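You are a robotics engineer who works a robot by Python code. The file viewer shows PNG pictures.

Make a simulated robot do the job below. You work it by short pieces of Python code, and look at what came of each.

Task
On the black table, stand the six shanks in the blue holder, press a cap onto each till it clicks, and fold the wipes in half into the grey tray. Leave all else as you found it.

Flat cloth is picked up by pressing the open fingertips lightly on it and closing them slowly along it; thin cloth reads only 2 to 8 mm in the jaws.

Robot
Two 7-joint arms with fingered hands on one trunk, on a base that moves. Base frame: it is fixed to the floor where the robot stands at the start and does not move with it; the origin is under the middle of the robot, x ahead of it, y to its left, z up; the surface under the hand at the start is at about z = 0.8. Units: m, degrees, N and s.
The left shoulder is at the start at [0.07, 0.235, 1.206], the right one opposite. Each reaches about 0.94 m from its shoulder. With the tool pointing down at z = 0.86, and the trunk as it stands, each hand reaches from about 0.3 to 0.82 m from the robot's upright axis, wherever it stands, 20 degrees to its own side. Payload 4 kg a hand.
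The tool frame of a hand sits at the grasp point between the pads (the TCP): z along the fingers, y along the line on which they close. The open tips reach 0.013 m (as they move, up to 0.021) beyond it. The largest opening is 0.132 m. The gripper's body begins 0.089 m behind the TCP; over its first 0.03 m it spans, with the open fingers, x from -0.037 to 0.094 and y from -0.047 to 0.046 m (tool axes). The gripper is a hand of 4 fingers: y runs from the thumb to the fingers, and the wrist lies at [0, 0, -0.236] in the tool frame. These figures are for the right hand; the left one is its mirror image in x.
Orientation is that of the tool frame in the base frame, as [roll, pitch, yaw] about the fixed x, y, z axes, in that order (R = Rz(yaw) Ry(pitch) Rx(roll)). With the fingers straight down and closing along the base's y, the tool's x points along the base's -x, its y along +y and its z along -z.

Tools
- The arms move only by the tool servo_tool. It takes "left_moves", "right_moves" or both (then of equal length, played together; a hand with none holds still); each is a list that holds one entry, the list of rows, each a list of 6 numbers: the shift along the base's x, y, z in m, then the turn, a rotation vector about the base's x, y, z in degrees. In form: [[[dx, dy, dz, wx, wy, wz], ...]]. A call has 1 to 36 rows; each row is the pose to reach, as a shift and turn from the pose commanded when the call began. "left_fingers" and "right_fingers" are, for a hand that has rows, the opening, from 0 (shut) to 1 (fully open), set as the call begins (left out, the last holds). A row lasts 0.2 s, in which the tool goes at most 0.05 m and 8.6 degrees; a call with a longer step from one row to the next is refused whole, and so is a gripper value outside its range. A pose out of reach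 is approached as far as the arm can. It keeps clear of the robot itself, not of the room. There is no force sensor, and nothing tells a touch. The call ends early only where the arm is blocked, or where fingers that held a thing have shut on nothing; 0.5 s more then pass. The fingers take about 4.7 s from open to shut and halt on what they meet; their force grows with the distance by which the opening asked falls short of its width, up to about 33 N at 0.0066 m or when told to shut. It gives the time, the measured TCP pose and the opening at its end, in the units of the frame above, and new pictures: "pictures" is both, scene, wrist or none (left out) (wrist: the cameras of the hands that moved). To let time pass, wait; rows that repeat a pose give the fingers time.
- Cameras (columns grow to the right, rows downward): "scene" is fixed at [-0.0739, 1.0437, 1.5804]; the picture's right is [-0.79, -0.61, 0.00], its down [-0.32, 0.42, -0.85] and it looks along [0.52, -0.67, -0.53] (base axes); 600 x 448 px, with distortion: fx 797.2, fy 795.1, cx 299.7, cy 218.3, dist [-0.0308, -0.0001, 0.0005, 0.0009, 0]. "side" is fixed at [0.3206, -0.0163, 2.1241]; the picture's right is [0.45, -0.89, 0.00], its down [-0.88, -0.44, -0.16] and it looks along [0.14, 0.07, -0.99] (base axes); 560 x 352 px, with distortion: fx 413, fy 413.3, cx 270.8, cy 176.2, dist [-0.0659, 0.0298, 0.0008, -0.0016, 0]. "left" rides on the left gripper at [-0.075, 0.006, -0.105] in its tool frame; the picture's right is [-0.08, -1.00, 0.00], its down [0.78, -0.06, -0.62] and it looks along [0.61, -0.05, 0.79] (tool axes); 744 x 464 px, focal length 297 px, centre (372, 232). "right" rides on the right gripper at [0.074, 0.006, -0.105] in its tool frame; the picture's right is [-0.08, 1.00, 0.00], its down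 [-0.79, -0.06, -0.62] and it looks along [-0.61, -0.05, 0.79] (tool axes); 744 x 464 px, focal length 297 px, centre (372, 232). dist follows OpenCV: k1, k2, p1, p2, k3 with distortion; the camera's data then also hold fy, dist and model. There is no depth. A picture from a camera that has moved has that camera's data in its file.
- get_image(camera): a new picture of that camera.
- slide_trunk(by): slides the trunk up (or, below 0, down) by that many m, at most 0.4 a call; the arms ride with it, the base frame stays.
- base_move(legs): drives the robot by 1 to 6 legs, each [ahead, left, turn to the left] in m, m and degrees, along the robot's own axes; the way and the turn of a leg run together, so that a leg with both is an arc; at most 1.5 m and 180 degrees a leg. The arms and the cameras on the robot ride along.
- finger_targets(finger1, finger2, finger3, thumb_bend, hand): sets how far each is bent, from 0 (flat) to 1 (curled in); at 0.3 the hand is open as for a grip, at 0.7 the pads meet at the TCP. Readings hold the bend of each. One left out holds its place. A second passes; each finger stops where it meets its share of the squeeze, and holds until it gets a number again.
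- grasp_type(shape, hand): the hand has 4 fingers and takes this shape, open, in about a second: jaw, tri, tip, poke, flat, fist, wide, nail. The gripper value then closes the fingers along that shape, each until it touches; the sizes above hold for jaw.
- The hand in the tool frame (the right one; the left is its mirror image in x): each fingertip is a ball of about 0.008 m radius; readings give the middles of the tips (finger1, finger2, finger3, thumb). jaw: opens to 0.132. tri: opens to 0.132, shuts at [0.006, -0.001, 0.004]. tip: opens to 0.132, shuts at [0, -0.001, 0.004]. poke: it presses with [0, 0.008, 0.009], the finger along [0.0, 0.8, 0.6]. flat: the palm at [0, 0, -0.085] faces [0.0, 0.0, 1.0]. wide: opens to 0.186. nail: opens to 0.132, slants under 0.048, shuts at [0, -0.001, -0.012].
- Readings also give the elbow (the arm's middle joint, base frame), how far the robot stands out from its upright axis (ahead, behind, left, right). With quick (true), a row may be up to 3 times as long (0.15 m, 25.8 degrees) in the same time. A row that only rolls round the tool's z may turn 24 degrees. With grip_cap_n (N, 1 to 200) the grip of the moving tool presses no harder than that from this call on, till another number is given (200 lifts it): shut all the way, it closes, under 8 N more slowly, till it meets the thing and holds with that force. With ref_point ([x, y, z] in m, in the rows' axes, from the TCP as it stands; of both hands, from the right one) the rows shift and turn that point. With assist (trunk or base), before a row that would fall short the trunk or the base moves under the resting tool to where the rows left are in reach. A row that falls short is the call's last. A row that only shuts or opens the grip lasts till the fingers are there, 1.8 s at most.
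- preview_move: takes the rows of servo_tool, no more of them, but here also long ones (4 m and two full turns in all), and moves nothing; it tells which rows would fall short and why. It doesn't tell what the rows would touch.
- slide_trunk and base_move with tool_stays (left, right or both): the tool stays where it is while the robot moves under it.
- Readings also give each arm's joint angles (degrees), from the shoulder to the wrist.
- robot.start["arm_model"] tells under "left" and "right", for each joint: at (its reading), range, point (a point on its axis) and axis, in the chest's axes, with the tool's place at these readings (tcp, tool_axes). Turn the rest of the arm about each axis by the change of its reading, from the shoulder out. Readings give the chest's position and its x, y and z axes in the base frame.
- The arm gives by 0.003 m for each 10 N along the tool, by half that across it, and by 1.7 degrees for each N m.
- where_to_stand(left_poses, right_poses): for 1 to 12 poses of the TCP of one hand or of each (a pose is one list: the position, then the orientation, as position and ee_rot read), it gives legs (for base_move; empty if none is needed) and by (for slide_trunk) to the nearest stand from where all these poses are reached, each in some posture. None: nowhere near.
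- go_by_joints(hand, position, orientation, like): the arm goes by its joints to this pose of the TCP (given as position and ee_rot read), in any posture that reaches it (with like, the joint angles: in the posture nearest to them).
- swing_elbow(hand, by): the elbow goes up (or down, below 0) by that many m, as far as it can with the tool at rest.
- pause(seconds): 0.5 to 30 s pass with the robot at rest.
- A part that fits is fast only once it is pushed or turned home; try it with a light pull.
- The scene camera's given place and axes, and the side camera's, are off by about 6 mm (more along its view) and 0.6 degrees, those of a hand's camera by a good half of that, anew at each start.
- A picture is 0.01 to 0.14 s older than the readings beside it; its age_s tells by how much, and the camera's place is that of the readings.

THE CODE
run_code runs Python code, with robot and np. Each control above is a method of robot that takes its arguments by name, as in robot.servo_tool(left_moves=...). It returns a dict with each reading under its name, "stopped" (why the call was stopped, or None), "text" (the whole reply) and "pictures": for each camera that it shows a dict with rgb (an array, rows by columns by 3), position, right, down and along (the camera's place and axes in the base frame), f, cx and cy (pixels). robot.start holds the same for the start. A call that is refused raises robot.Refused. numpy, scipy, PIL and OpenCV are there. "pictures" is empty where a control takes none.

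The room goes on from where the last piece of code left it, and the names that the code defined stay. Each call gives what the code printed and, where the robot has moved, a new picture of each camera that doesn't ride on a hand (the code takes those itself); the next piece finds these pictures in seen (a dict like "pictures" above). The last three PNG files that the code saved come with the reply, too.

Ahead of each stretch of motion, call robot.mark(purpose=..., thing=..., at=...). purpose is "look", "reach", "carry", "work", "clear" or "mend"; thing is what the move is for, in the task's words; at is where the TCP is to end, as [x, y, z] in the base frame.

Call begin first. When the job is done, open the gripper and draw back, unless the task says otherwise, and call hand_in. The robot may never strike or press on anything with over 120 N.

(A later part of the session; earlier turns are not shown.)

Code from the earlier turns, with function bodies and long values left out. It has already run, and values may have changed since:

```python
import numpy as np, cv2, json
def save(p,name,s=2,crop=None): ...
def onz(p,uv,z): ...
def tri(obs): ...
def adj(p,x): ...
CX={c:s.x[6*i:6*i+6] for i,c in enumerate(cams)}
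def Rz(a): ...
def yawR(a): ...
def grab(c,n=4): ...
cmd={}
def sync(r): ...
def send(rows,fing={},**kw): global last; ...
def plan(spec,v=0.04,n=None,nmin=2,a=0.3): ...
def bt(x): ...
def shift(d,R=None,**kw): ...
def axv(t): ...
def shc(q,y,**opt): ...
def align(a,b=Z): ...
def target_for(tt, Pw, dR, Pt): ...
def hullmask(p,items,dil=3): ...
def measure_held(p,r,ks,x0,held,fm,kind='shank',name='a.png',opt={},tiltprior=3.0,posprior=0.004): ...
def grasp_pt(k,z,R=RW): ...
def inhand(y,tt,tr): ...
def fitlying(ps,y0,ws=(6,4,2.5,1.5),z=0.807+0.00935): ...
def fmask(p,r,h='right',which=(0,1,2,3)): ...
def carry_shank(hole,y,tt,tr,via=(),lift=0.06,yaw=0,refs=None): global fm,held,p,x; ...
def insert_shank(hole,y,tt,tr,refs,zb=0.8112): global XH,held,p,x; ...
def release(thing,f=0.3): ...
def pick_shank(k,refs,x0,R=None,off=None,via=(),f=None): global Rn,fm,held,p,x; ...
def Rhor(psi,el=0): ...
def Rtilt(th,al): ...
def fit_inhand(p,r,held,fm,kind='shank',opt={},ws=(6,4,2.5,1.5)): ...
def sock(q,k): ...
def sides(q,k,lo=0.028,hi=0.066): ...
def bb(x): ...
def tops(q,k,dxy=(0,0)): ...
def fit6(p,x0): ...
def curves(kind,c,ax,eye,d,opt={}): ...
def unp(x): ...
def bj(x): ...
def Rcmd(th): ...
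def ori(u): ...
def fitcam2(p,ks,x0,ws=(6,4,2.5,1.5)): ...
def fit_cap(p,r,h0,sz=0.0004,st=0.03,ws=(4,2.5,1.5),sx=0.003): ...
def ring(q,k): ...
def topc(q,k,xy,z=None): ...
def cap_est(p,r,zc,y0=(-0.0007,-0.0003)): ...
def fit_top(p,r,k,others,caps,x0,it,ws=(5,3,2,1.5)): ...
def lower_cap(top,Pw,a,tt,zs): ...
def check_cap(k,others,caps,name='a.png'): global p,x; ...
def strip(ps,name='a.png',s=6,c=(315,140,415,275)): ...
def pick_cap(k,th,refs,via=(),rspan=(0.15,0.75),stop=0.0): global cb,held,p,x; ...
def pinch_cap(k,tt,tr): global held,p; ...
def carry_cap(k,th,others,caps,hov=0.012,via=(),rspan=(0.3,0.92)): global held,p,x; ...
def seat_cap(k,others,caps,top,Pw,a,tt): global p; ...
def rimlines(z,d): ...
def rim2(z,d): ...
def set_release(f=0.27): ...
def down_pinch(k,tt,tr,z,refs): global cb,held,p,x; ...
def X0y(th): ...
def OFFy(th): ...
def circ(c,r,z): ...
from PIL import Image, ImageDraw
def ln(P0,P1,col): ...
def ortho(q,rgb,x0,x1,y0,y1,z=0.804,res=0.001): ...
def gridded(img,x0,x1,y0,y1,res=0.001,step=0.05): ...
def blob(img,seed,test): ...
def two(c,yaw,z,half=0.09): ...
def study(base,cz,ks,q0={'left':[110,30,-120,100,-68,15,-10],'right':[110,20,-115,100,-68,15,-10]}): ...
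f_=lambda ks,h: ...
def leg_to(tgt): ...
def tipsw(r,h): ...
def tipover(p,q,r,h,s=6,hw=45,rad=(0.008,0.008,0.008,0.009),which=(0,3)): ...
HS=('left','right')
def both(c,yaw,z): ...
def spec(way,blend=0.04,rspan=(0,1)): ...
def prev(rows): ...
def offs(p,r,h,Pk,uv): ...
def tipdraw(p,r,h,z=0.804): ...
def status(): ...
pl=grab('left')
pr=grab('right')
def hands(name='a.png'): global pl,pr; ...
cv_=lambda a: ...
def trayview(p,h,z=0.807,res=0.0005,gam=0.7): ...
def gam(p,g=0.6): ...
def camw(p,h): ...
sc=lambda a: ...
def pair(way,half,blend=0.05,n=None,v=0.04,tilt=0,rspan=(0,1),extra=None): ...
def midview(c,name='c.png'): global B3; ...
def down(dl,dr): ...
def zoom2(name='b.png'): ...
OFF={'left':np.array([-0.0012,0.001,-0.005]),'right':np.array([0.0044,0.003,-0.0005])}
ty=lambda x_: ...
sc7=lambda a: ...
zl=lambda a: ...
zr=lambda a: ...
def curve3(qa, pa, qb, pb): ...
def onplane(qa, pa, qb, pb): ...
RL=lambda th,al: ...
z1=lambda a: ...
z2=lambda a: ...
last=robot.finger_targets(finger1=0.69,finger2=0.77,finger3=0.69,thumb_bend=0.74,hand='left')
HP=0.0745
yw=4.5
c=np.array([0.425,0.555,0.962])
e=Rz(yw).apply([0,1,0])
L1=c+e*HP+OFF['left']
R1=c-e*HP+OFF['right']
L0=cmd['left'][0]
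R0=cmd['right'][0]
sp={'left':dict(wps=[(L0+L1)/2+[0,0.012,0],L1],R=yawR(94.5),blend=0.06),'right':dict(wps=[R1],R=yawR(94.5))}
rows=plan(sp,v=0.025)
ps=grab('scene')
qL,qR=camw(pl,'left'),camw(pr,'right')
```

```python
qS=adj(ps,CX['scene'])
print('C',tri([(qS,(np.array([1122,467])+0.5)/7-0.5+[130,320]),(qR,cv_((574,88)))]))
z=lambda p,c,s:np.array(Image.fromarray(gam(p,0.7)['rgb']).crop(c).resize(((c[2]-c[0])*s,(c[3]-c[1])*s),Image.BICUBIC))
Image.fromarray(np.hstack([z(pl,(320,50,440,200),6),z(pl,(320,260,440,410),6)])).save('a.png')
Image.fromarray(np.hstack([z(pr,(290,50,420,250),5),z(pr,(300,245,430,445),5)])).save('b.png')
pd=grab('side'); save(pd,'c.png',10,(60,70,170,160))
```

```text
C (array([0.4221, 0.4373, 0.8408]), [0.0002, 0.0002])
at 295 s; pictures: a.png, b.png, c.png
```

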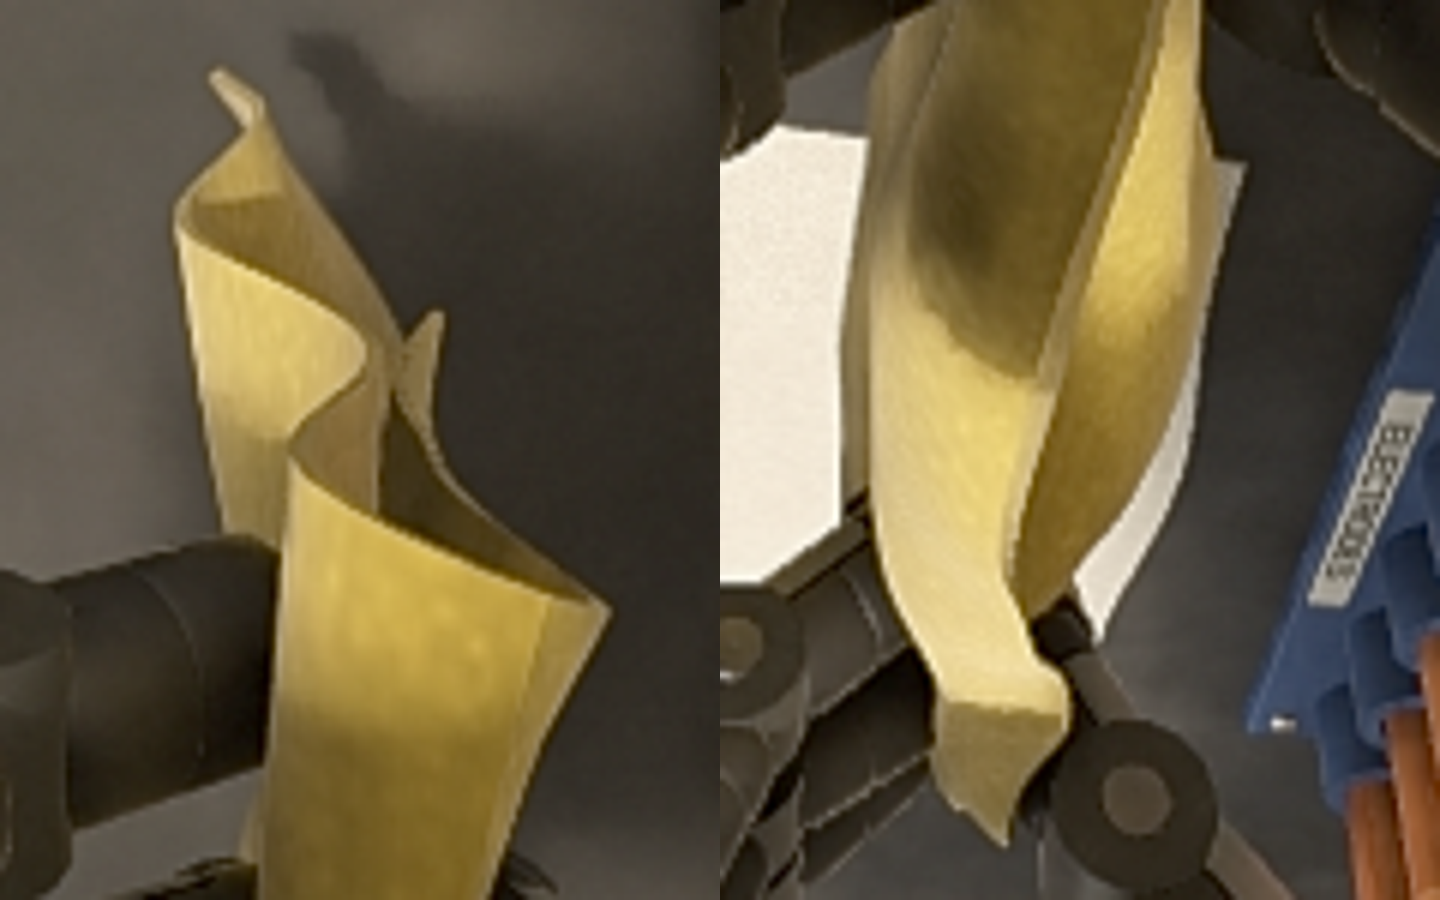

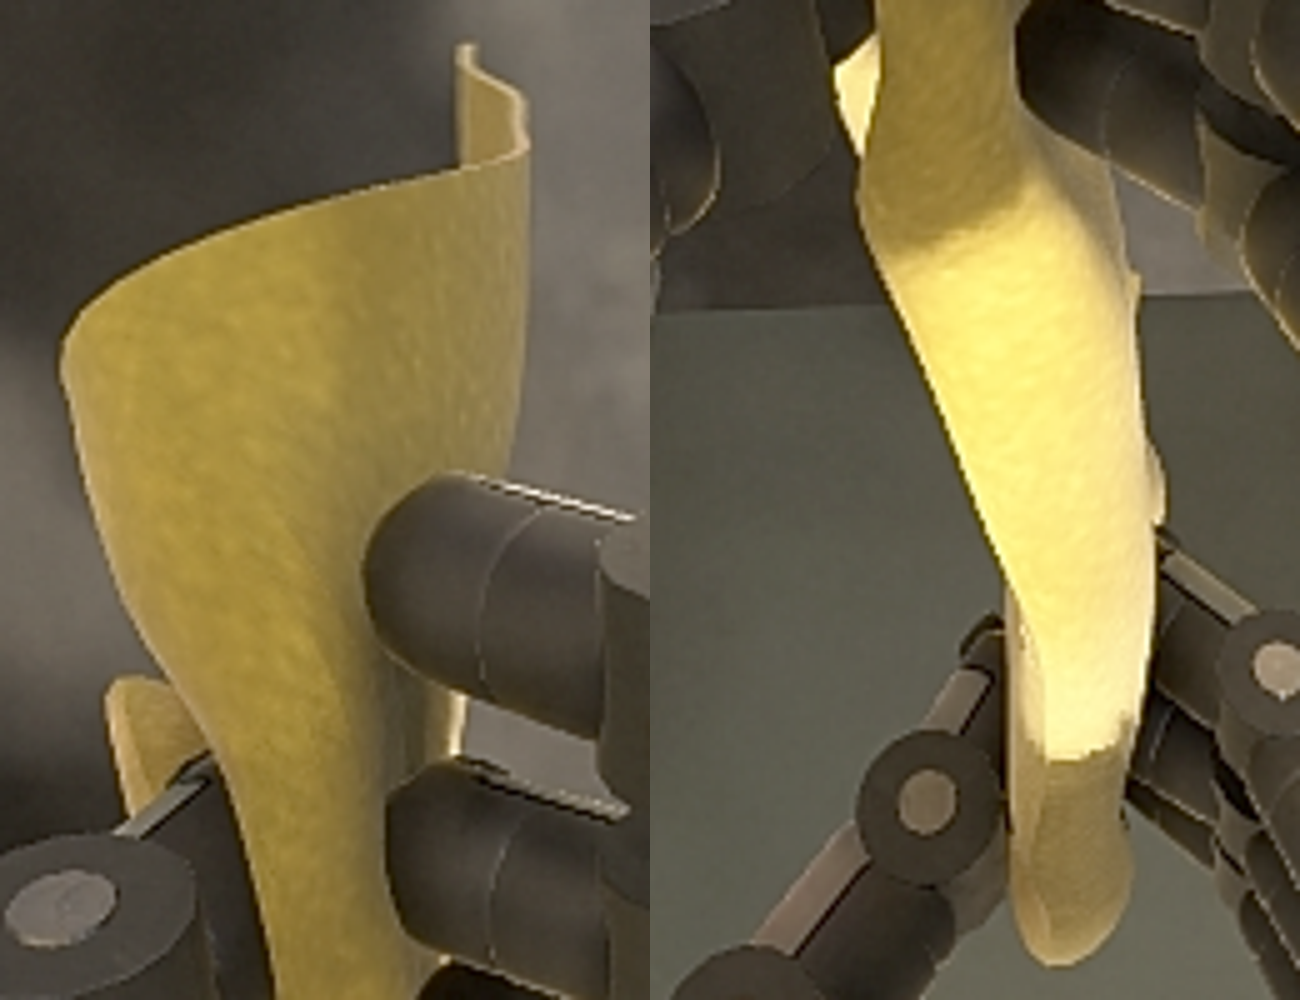

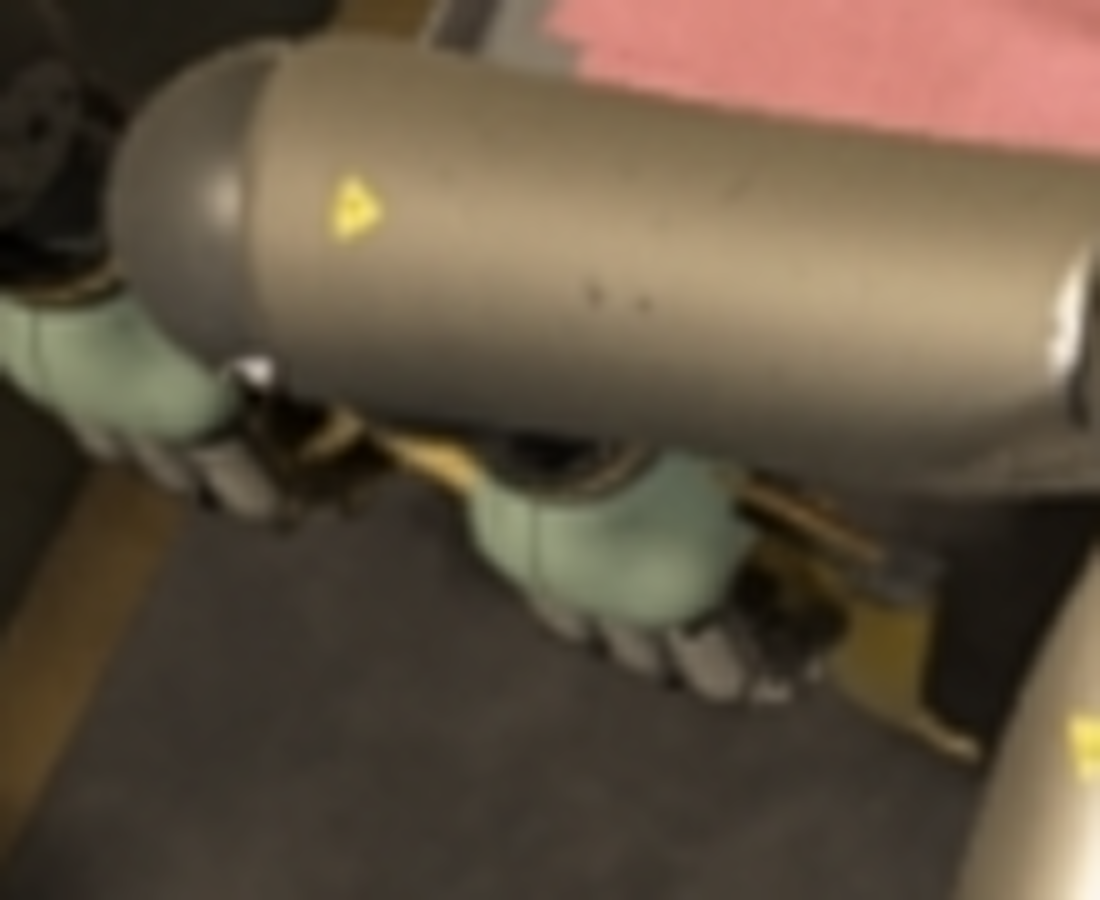

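```python
HP=0.079
rows=pair([(0.50,ty(0.50),0.975,4.5),(0.703,ty(0.703),0.972,4.5),(0.703,ty(0.703),0.935,4.5),(0.688,ty(0.688),0.915,4.5)],HP,blend=[0.04,0.025,0.01],v=0.03)
print(len(rows['left'])); r_=prev(rows)
```

```text
15
every row is in reach
left fingertips at the last pose, as now bent (base frame): [[0.669, 0.692, 0.904], [0.673, 0.669, 0.908], [0.673, 0.646, 0.904], [0.69, 0.671, 0.907]]
right fingertips at the last pose, as now bent (base frame): [[0.691, 0.491, 0.908], [0.691, 0.514, 0.912], [0.687, 0.536, 0.909], [0.709, 0.515, 0.911]]
at 299 s; pictures: scene, side
```

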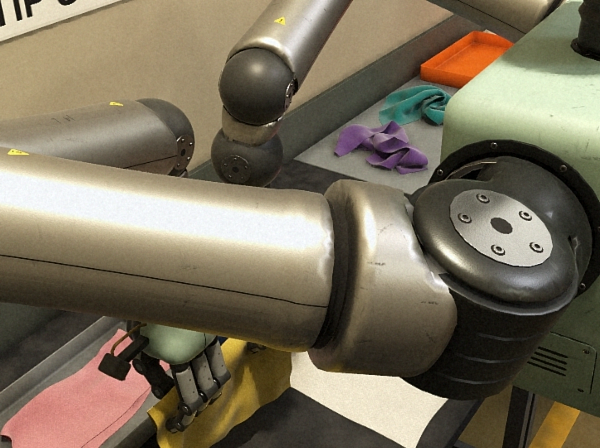

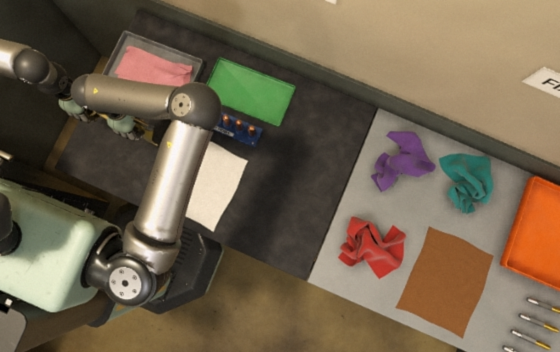

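```python
rows=pair([(0.50,ty(0.50),0.975,4.5),(0.708,ty(0.708),0.974,4.5),(0.708,ty(0.708),0.942,4.5)],HP,blend=[0.04,0.03],v=0.03)
robot.mark(purpose='carry',thing='yellow wipe',at=[0.63,0.508,0.838])
send(rows); status(); hands()
```

```text
left t 302.6 pos [0.7012 0.6715 0.9418] err mm [ 0.6 -0.2  4.8] rot [0.2 0.  0. ] w 0.0151
right t 302.6 pos [0.7135 0.5151 0.9609] err mm [-5.1 -1.  19.4] rot [ 0.2 -0.4 -0. ] w 0.0151
left [[-0.0226, 0.0102, 0.0059], [0.0003, 0.0084, 0.0018], [0.0233, 0.0101, 0.0062], [0.0002, -0.0103, 0.0032]] [0.69, 0.71, 0.69, 0.69]
right [[0.0231, 0.0095, 0.0057], [-0.0004, 0.0082, 0.002], [-0.0234, 0.0103, 0.0054], [0.0005, -0.0095, 0.0032]] [0.69, 0.71, 0.69, 0.69]
at 303 s; pictures: scene, side, a.png
```

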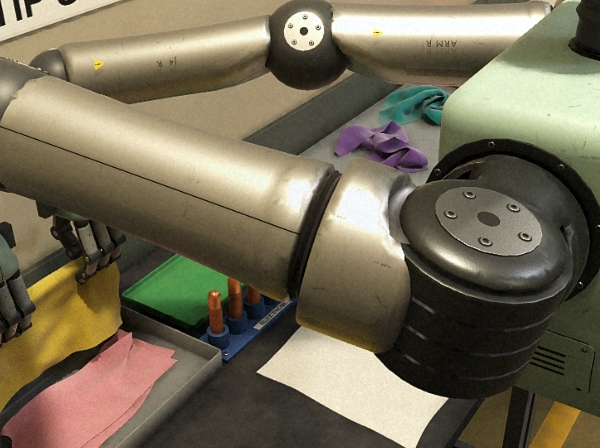

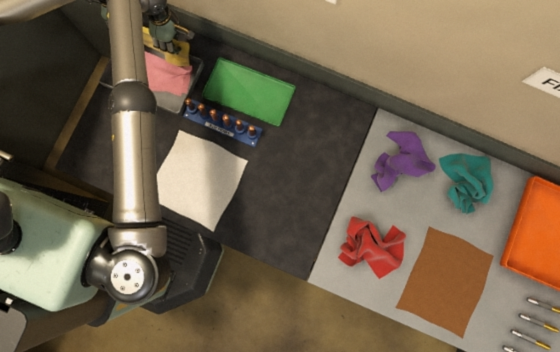

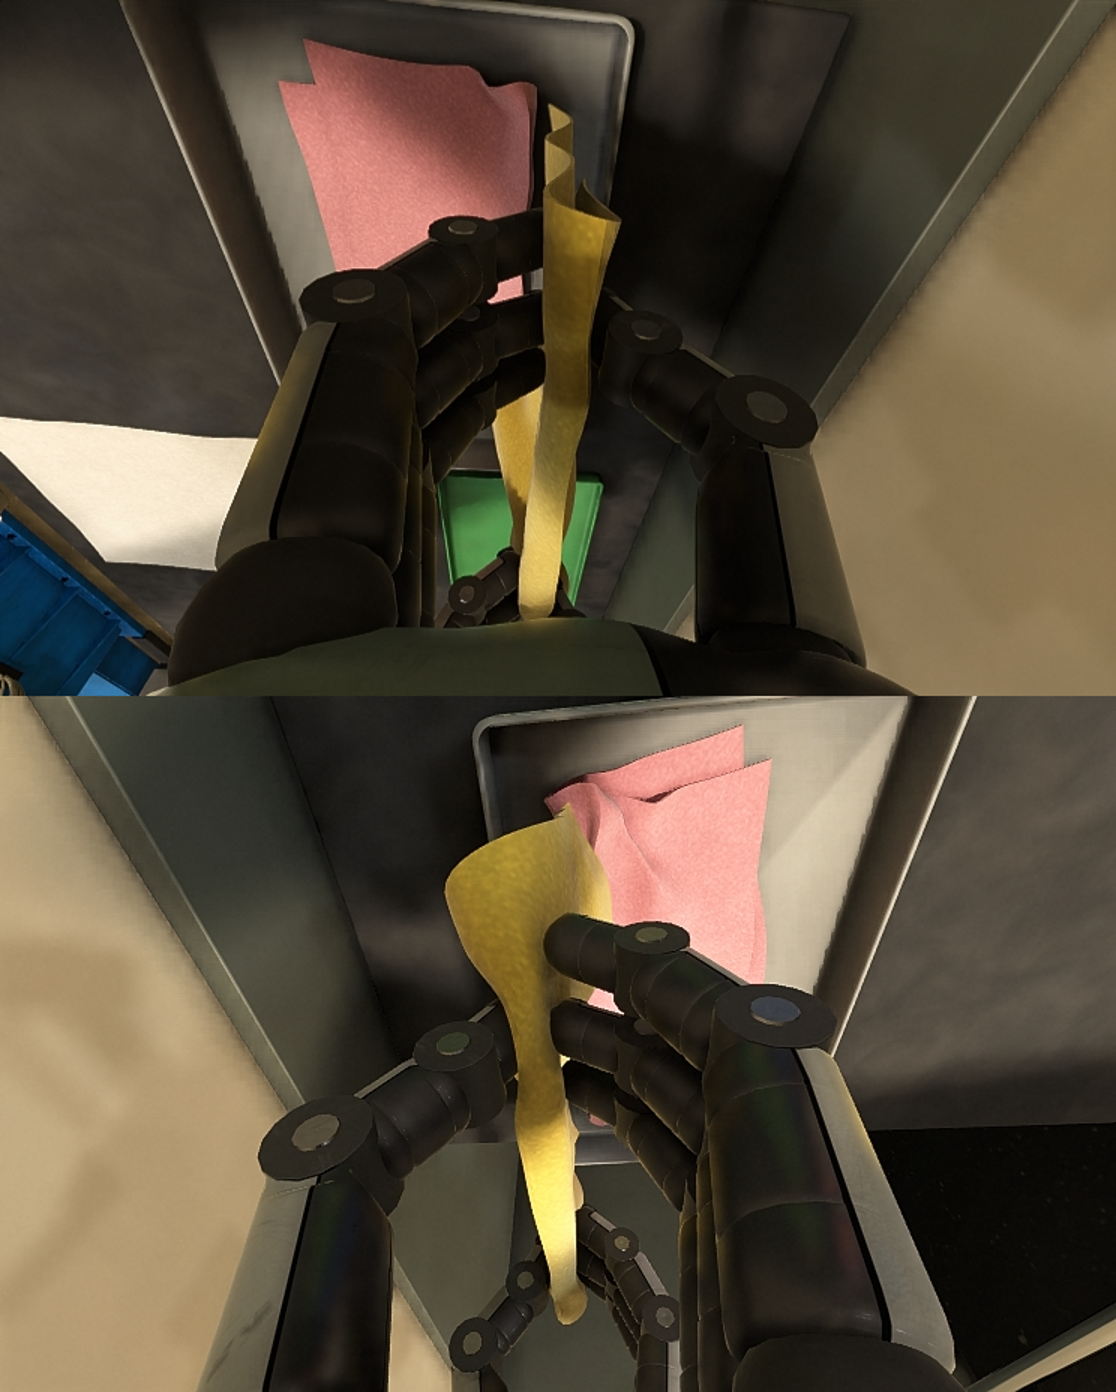

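```python
print(last['text'])
ps=grab('scene'); save(gam(ps,0.7),'a.png',6,(0,235,200,420))
Image.fromarray(np.hstack([z(pl,(320,50,440,200),6),z(pr,(285,50,425,200),6)])).save('b.png')
r_=prev({h:[[0,0,0,0,0,0]] for h in HS})
qL,qR,qS=camw(pl,'left'),camw(pr,'right'),adj(ps,CX['scene'])
for nm,q,u in (('A',qL,(549,103)),('C',qR,(567,108))):
    print(nm,[onz(q,cv_(u),z_).round(3) for z_ in (0.81,0.83,0.85)])
```

```text
clock: 302.6
left_position: [0.7012, 0.6715, 0.9418]
left_ee_rot: [180.0, 0.2, -85.5]
left_gripper_width: 0.0151
left_shape: fingers
left_bend: [0.69, 0.71, 0.69, 0.69]
left_fingertips: [[-0.0226, 0.0102, 0.0059], [0.0003, 0.0084, 0.0018], [0.0233, 0.0101, 0.0062], [0.0002, -0.0103, 0.0032]]
left_joint angles: [102.3, 13.6, -126.1, 57.2, -67.5, 27.2, -45.3]
left_elbow: [0.4239, 0.7491, 1.3319]
right_position: [0.7135, 0.5151, 0.9609]
right_ee_rot: [-179.6, 0.2, -85.5]
right_gripper_width: 0.0151
right_shape: fingers
right_bend: [0.69, 0.71, 0.69, 0.69]
right_fingertips: [[0.0231, 0.0095, 0.0057], [-0.0004, 0.0082, 0.002], [-0.0234, 0.0103, 0.0054], [0.0005, -0.0095, 0.0032]]
right_joint angles: [96.4, -22.6, -141.5, 23.2, -68.1, 50.9, -35.5]
right_elbow: [0.4331, 0.372, 1.2881]
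right hand out of reach, approached as far as the arm can: row 13 (row 13: joint 2, 3 at its end (1 is at the shoulder); short by 0.015 m and 0.0 degrees)
left joints allow a turn about the tool's z of: [20.0, -230.0]
right joints allow a turn about the tool's z of: [210.0, -150.0]
trunk travel left (down, up): [-0.756, 0.184]
robot x, y, heading: [0.0442, 0.4178, 5.4]
stands out: [0.74, 0.29, 0.38, 0.31]
chest position: [0.0488, 0.423, 1.2768]
chest axes: [[0.9959, 0.0901, -0.0047], [-0.0901, 0.9959, -0.001], [0.0046, 0.0014, 1.0]]
every row is in reach
left fingertips at the last pose, as now bent (base frame): [[0.689, 0.694, 0.936], [0.693, 0.671, 0.94], [0.693, 0.648, 0.936], [0.71, 0.672, 0.939]]
right fingertips at the last pose, as now bent (base frame): [[0.705, 0.491, 0.955], [0.705, 0.514, 0.959], [0.702, 0.537, 0.956], [0.723, 0.516, 0.958]]
A [array([0.691, 0.705, 0.81 ]), array([0.691, 0.708, 0.83 ]), array([0.691, 0.711, 0.85 ])]
C [array([0.703, 0.482, 0.81 ]), array([0.703, 0.478, 0.83 ]), array([0.704, 0.475, 0.85 ])]
at 305 s; pictures: scene, side, a.png, b.png
```

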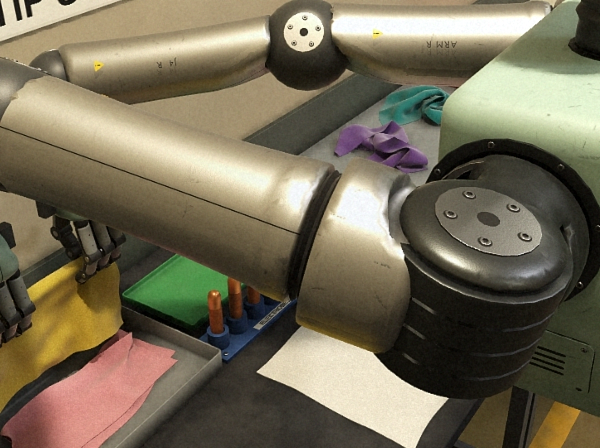

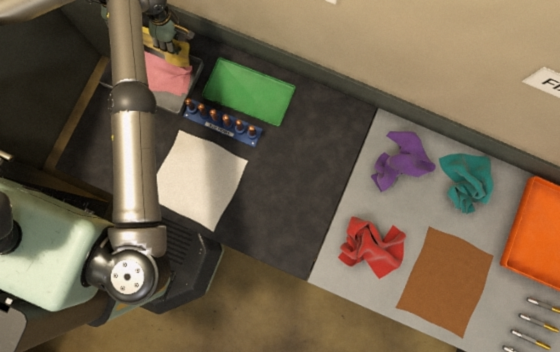

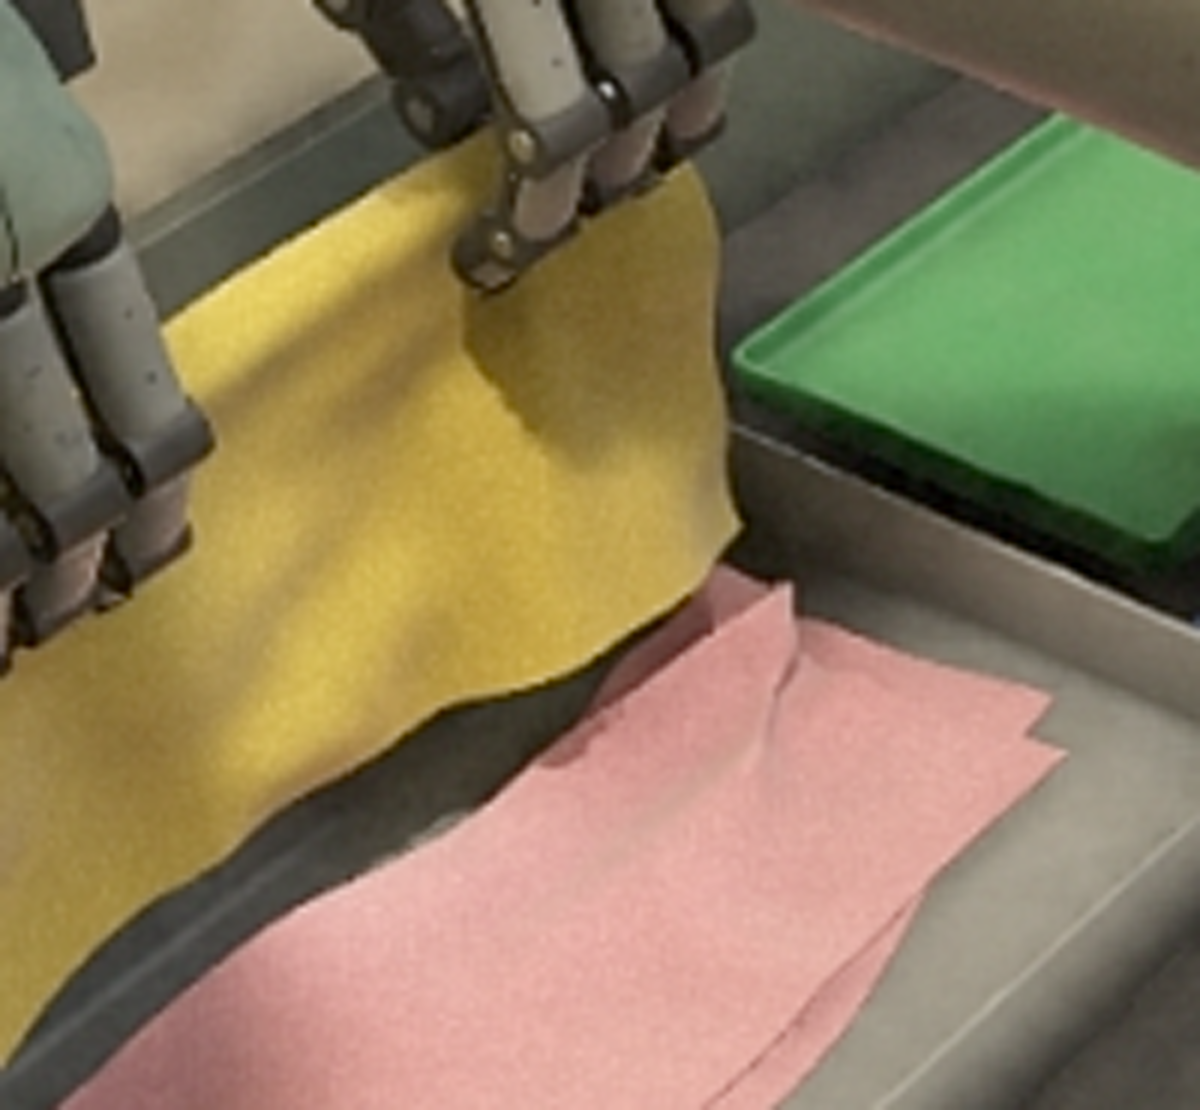

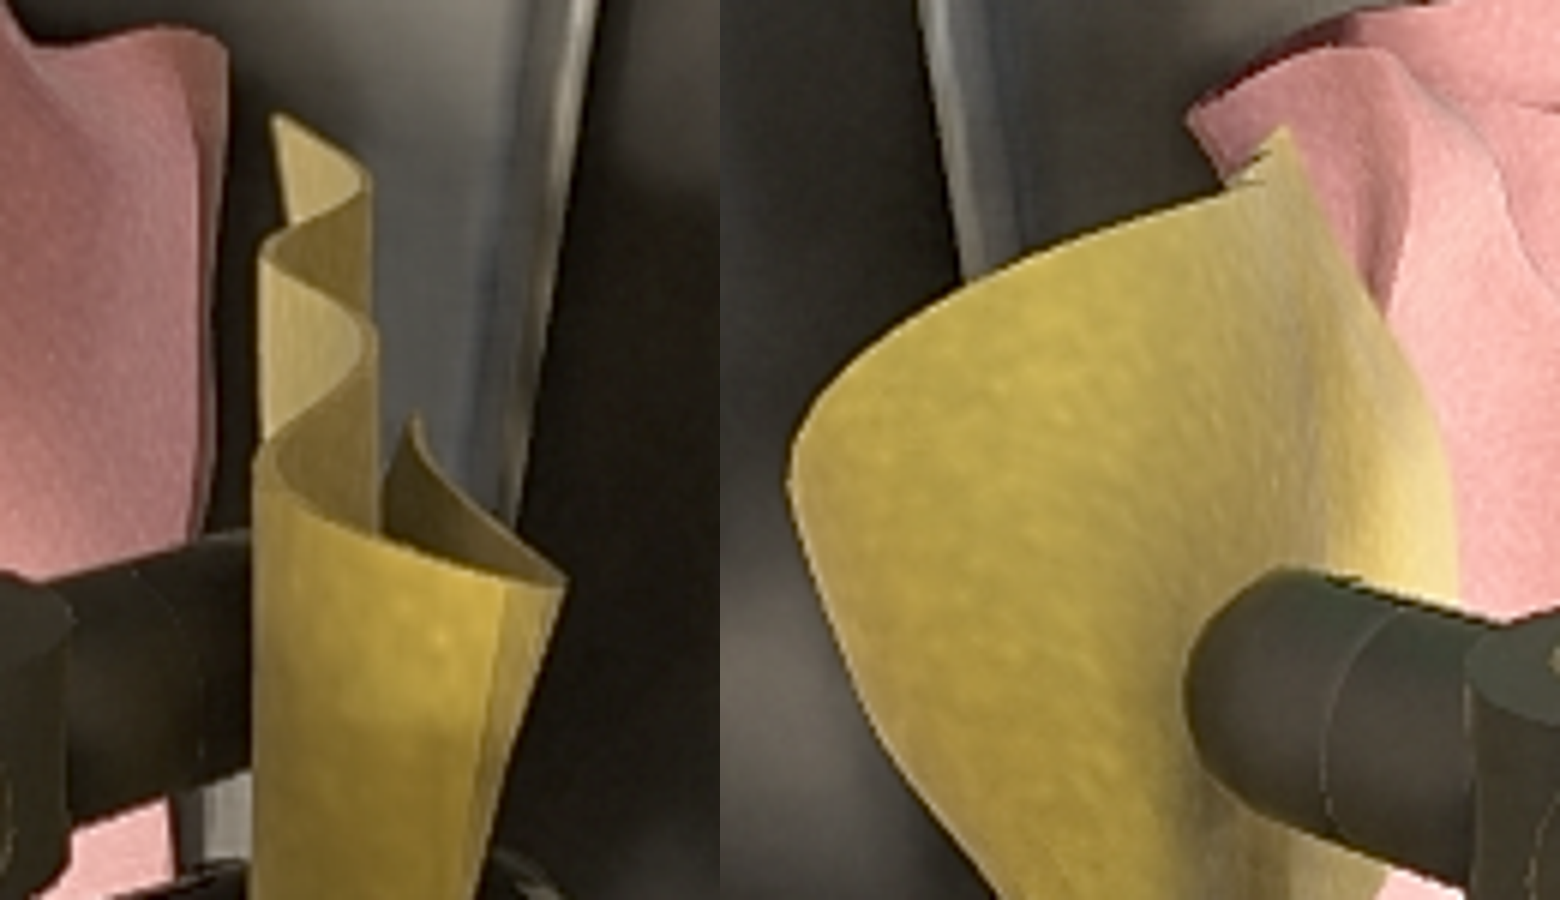

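```python
sync(last)
rows=pair([(0.696,ty(0.696),0.928,4.5),(0.672,ty(0.672),0.912,4.5),(0.637,ty(0.637),0.88,4.5),(0.592,ty(0.592),0.838,4.5)],HP,blend=0.012,v=0.016)
print(len(rows['left'])); r_=prev(rows)
assert 'every row is in reach' in r_['text']
send(rows); status(); hands()
ps=grab('scene'); save(gam(ps,0.7),'b.png',4,(0,260,280,448))
B5=(0.50,0.76,0.42,0.76)
Image.fromarray(np.hstack([trayview(pl,'left',z=0.812),trayview(pr,'right',z=0.812)])).save('c.png')
```

```text
14
every row is in reach
left fingertips at the last pose, as now bent (base frame): [[0.572, 0.685, 0.827], [0.576, 0.662, 0.831], [0.576, 0.639, 0.827], [0.593, 0.663, 0.83]]
right fingertips at the last pose, as now bent (base frame): [[0.594, 0.483, 0.831], [0.594, 0.506, 0.835], [0.591, 0.529, 0.832], [0.612, 0.508, 0.834]]
left t 309.2 pos [0.5845 0.663  0.8334] err mm [-0.1  0.5  0.4] rot [-0.3  0.1 -0. ] w 0.0151
right t 309.2 pos [0.6026 0.5067 0.8368] err mm [ 0.  -0.3 -0.7] rot [-0.2 -0.   0. ] w 0.0151
left [[-0.0226, 0.0102, 0.0059], [0.0003, 0.0084, 0.0018], [0.0233, 0.0101, 0.0062], [-0.0003, -0.0093, 0.0027]] [0.69, 0.71, 0.69, 0.69]
right [[0.0231, 0.0095, 0.0057], [-0.0004, 0.0082, 0.002], [-0.0234, 0.0103, 0.0054], [0.0005, -0.0095, 0.0032]] [0.69, 0.71, 0.69, 0.69]
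at 309 s; pictures: scene, side, a.png, b.png, c.png
```

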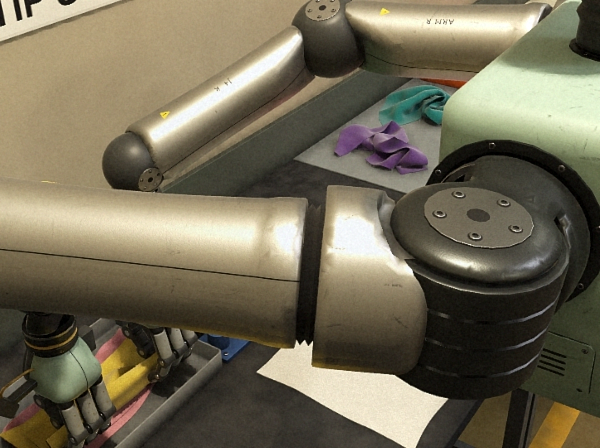

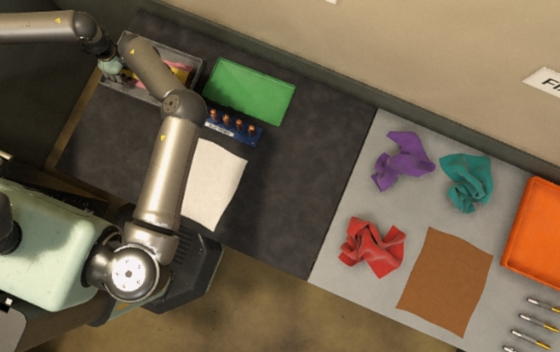

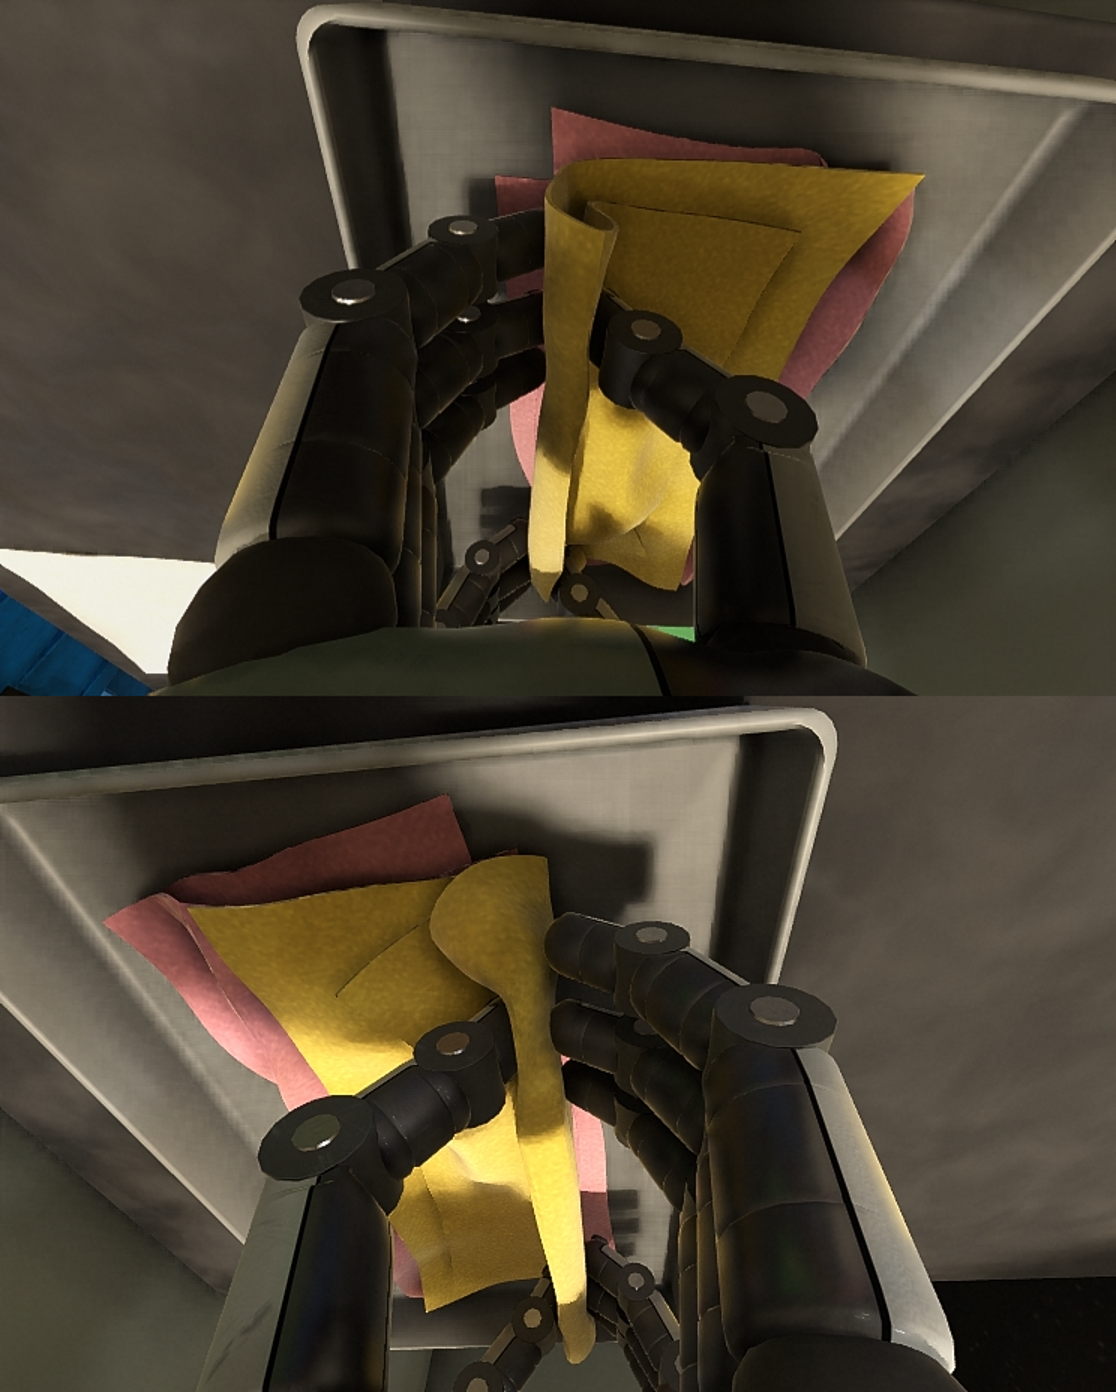

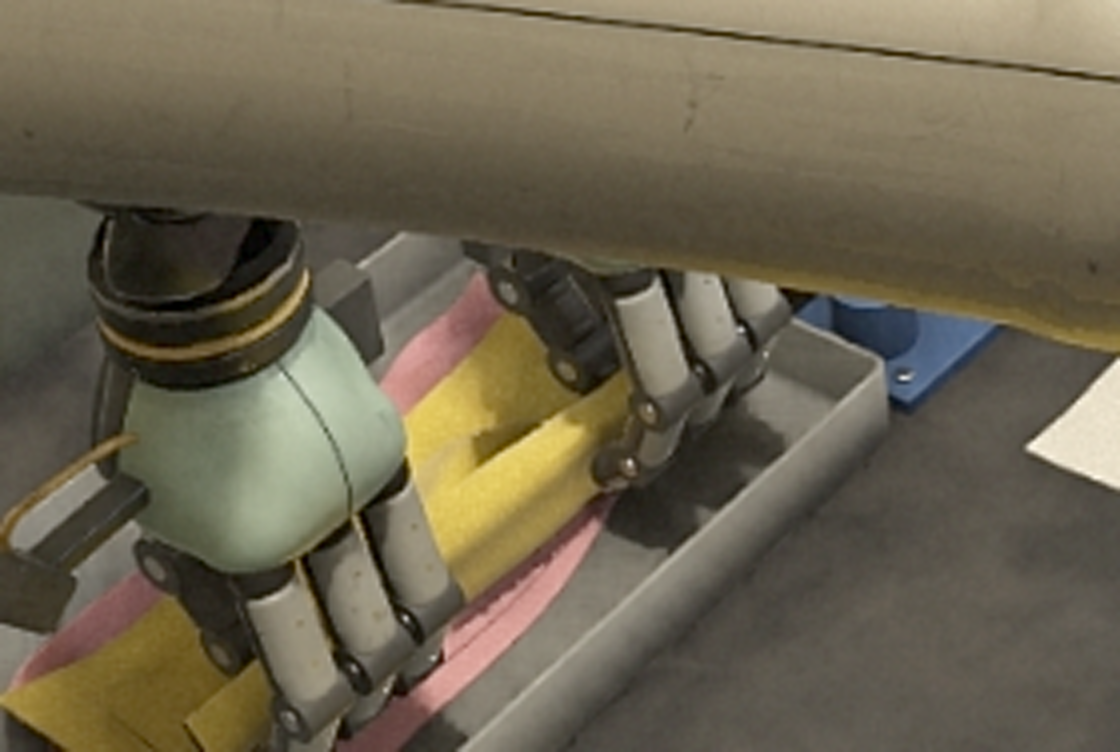

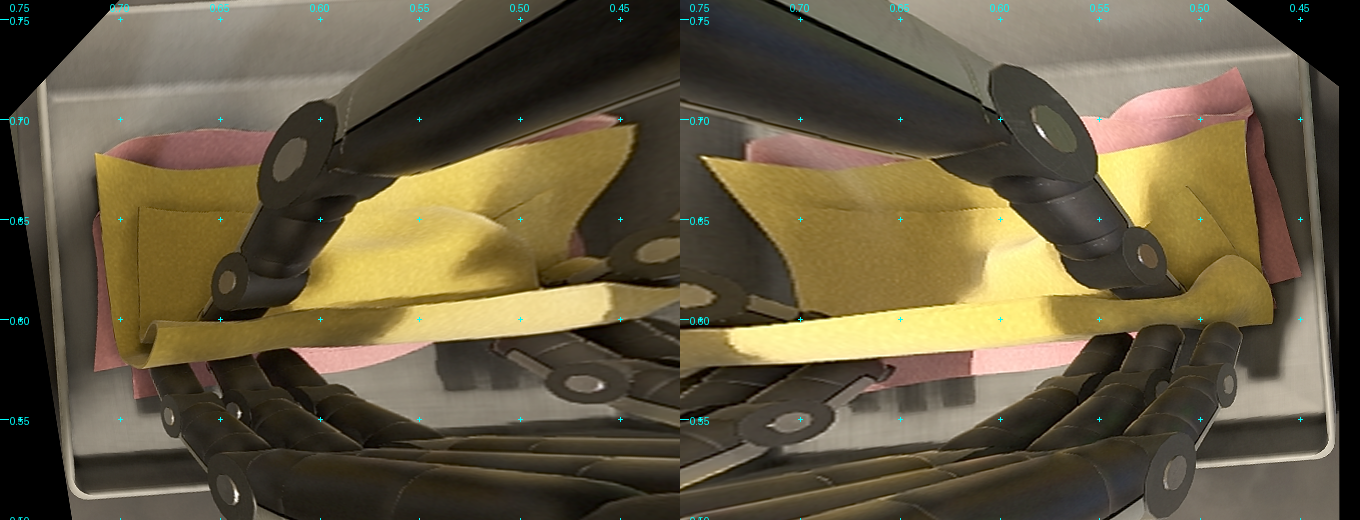

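```python
robot.mark(purpose='clear',thing='yellow wipe',at=[0.56,0.505,0.89])
e=Rz(4.5).apply([1,0,0])
tr_=[(0,0),(0,0),(-0.002,0.004),(-0.005,0.010),(-0.009,0.015),(-0.014,0.017),(-0.022,0.018),(-0.034,0.019),(-0.046,0.024),(-0.05,0.04),(-0.045,0.055)]
send({h:[np.r_[e[:2]*dx,dz,0,0,0] for dx,dz in tr_] for h in HS},{'left':0.3,'right':0.3}); status(); hands()
ps=grab('scene'); save(gam(ps,0.7),'b.png',4,(0,260,280,448))
Image.fromarray(np.hstack([trayview(pl,'left',z=0.812),trayview(pr,'right',z=0.812)])).save('c.png')
```

```text
left t 312.7 pos [0.5393 0.6588 0.8882] err mm [-0.4 -0.2  0.2] rot [-0.3  0.1  0.1] w 0.0375
right t 312.7 pos [0.5576 0.5029 0.8921] err mm [-0.1 -0.6 -0.4] rot [-0.1 -0.   0. ] w 0.0384
left [[-0.0228, 0.0269, 0.0066], [-0.0006, 0.0284, 0.0046], [0.0238, 0.0284, 0.0065], [-0.0005, -0.0286, 0.004]] [0.58, 0.58, 0.58, 0.59]
right [[0.0229, 0.0274, 0.0059], [0.0001, 0.027, 0.0061], [-0.0233, 0.0277, 0.0048], [0.0, -0.0301, 0.0041]] [0.58, 0.58, 0.58, 0.58]
at 313 s; pictures: scene, side, a.png, b.png, c.png
```

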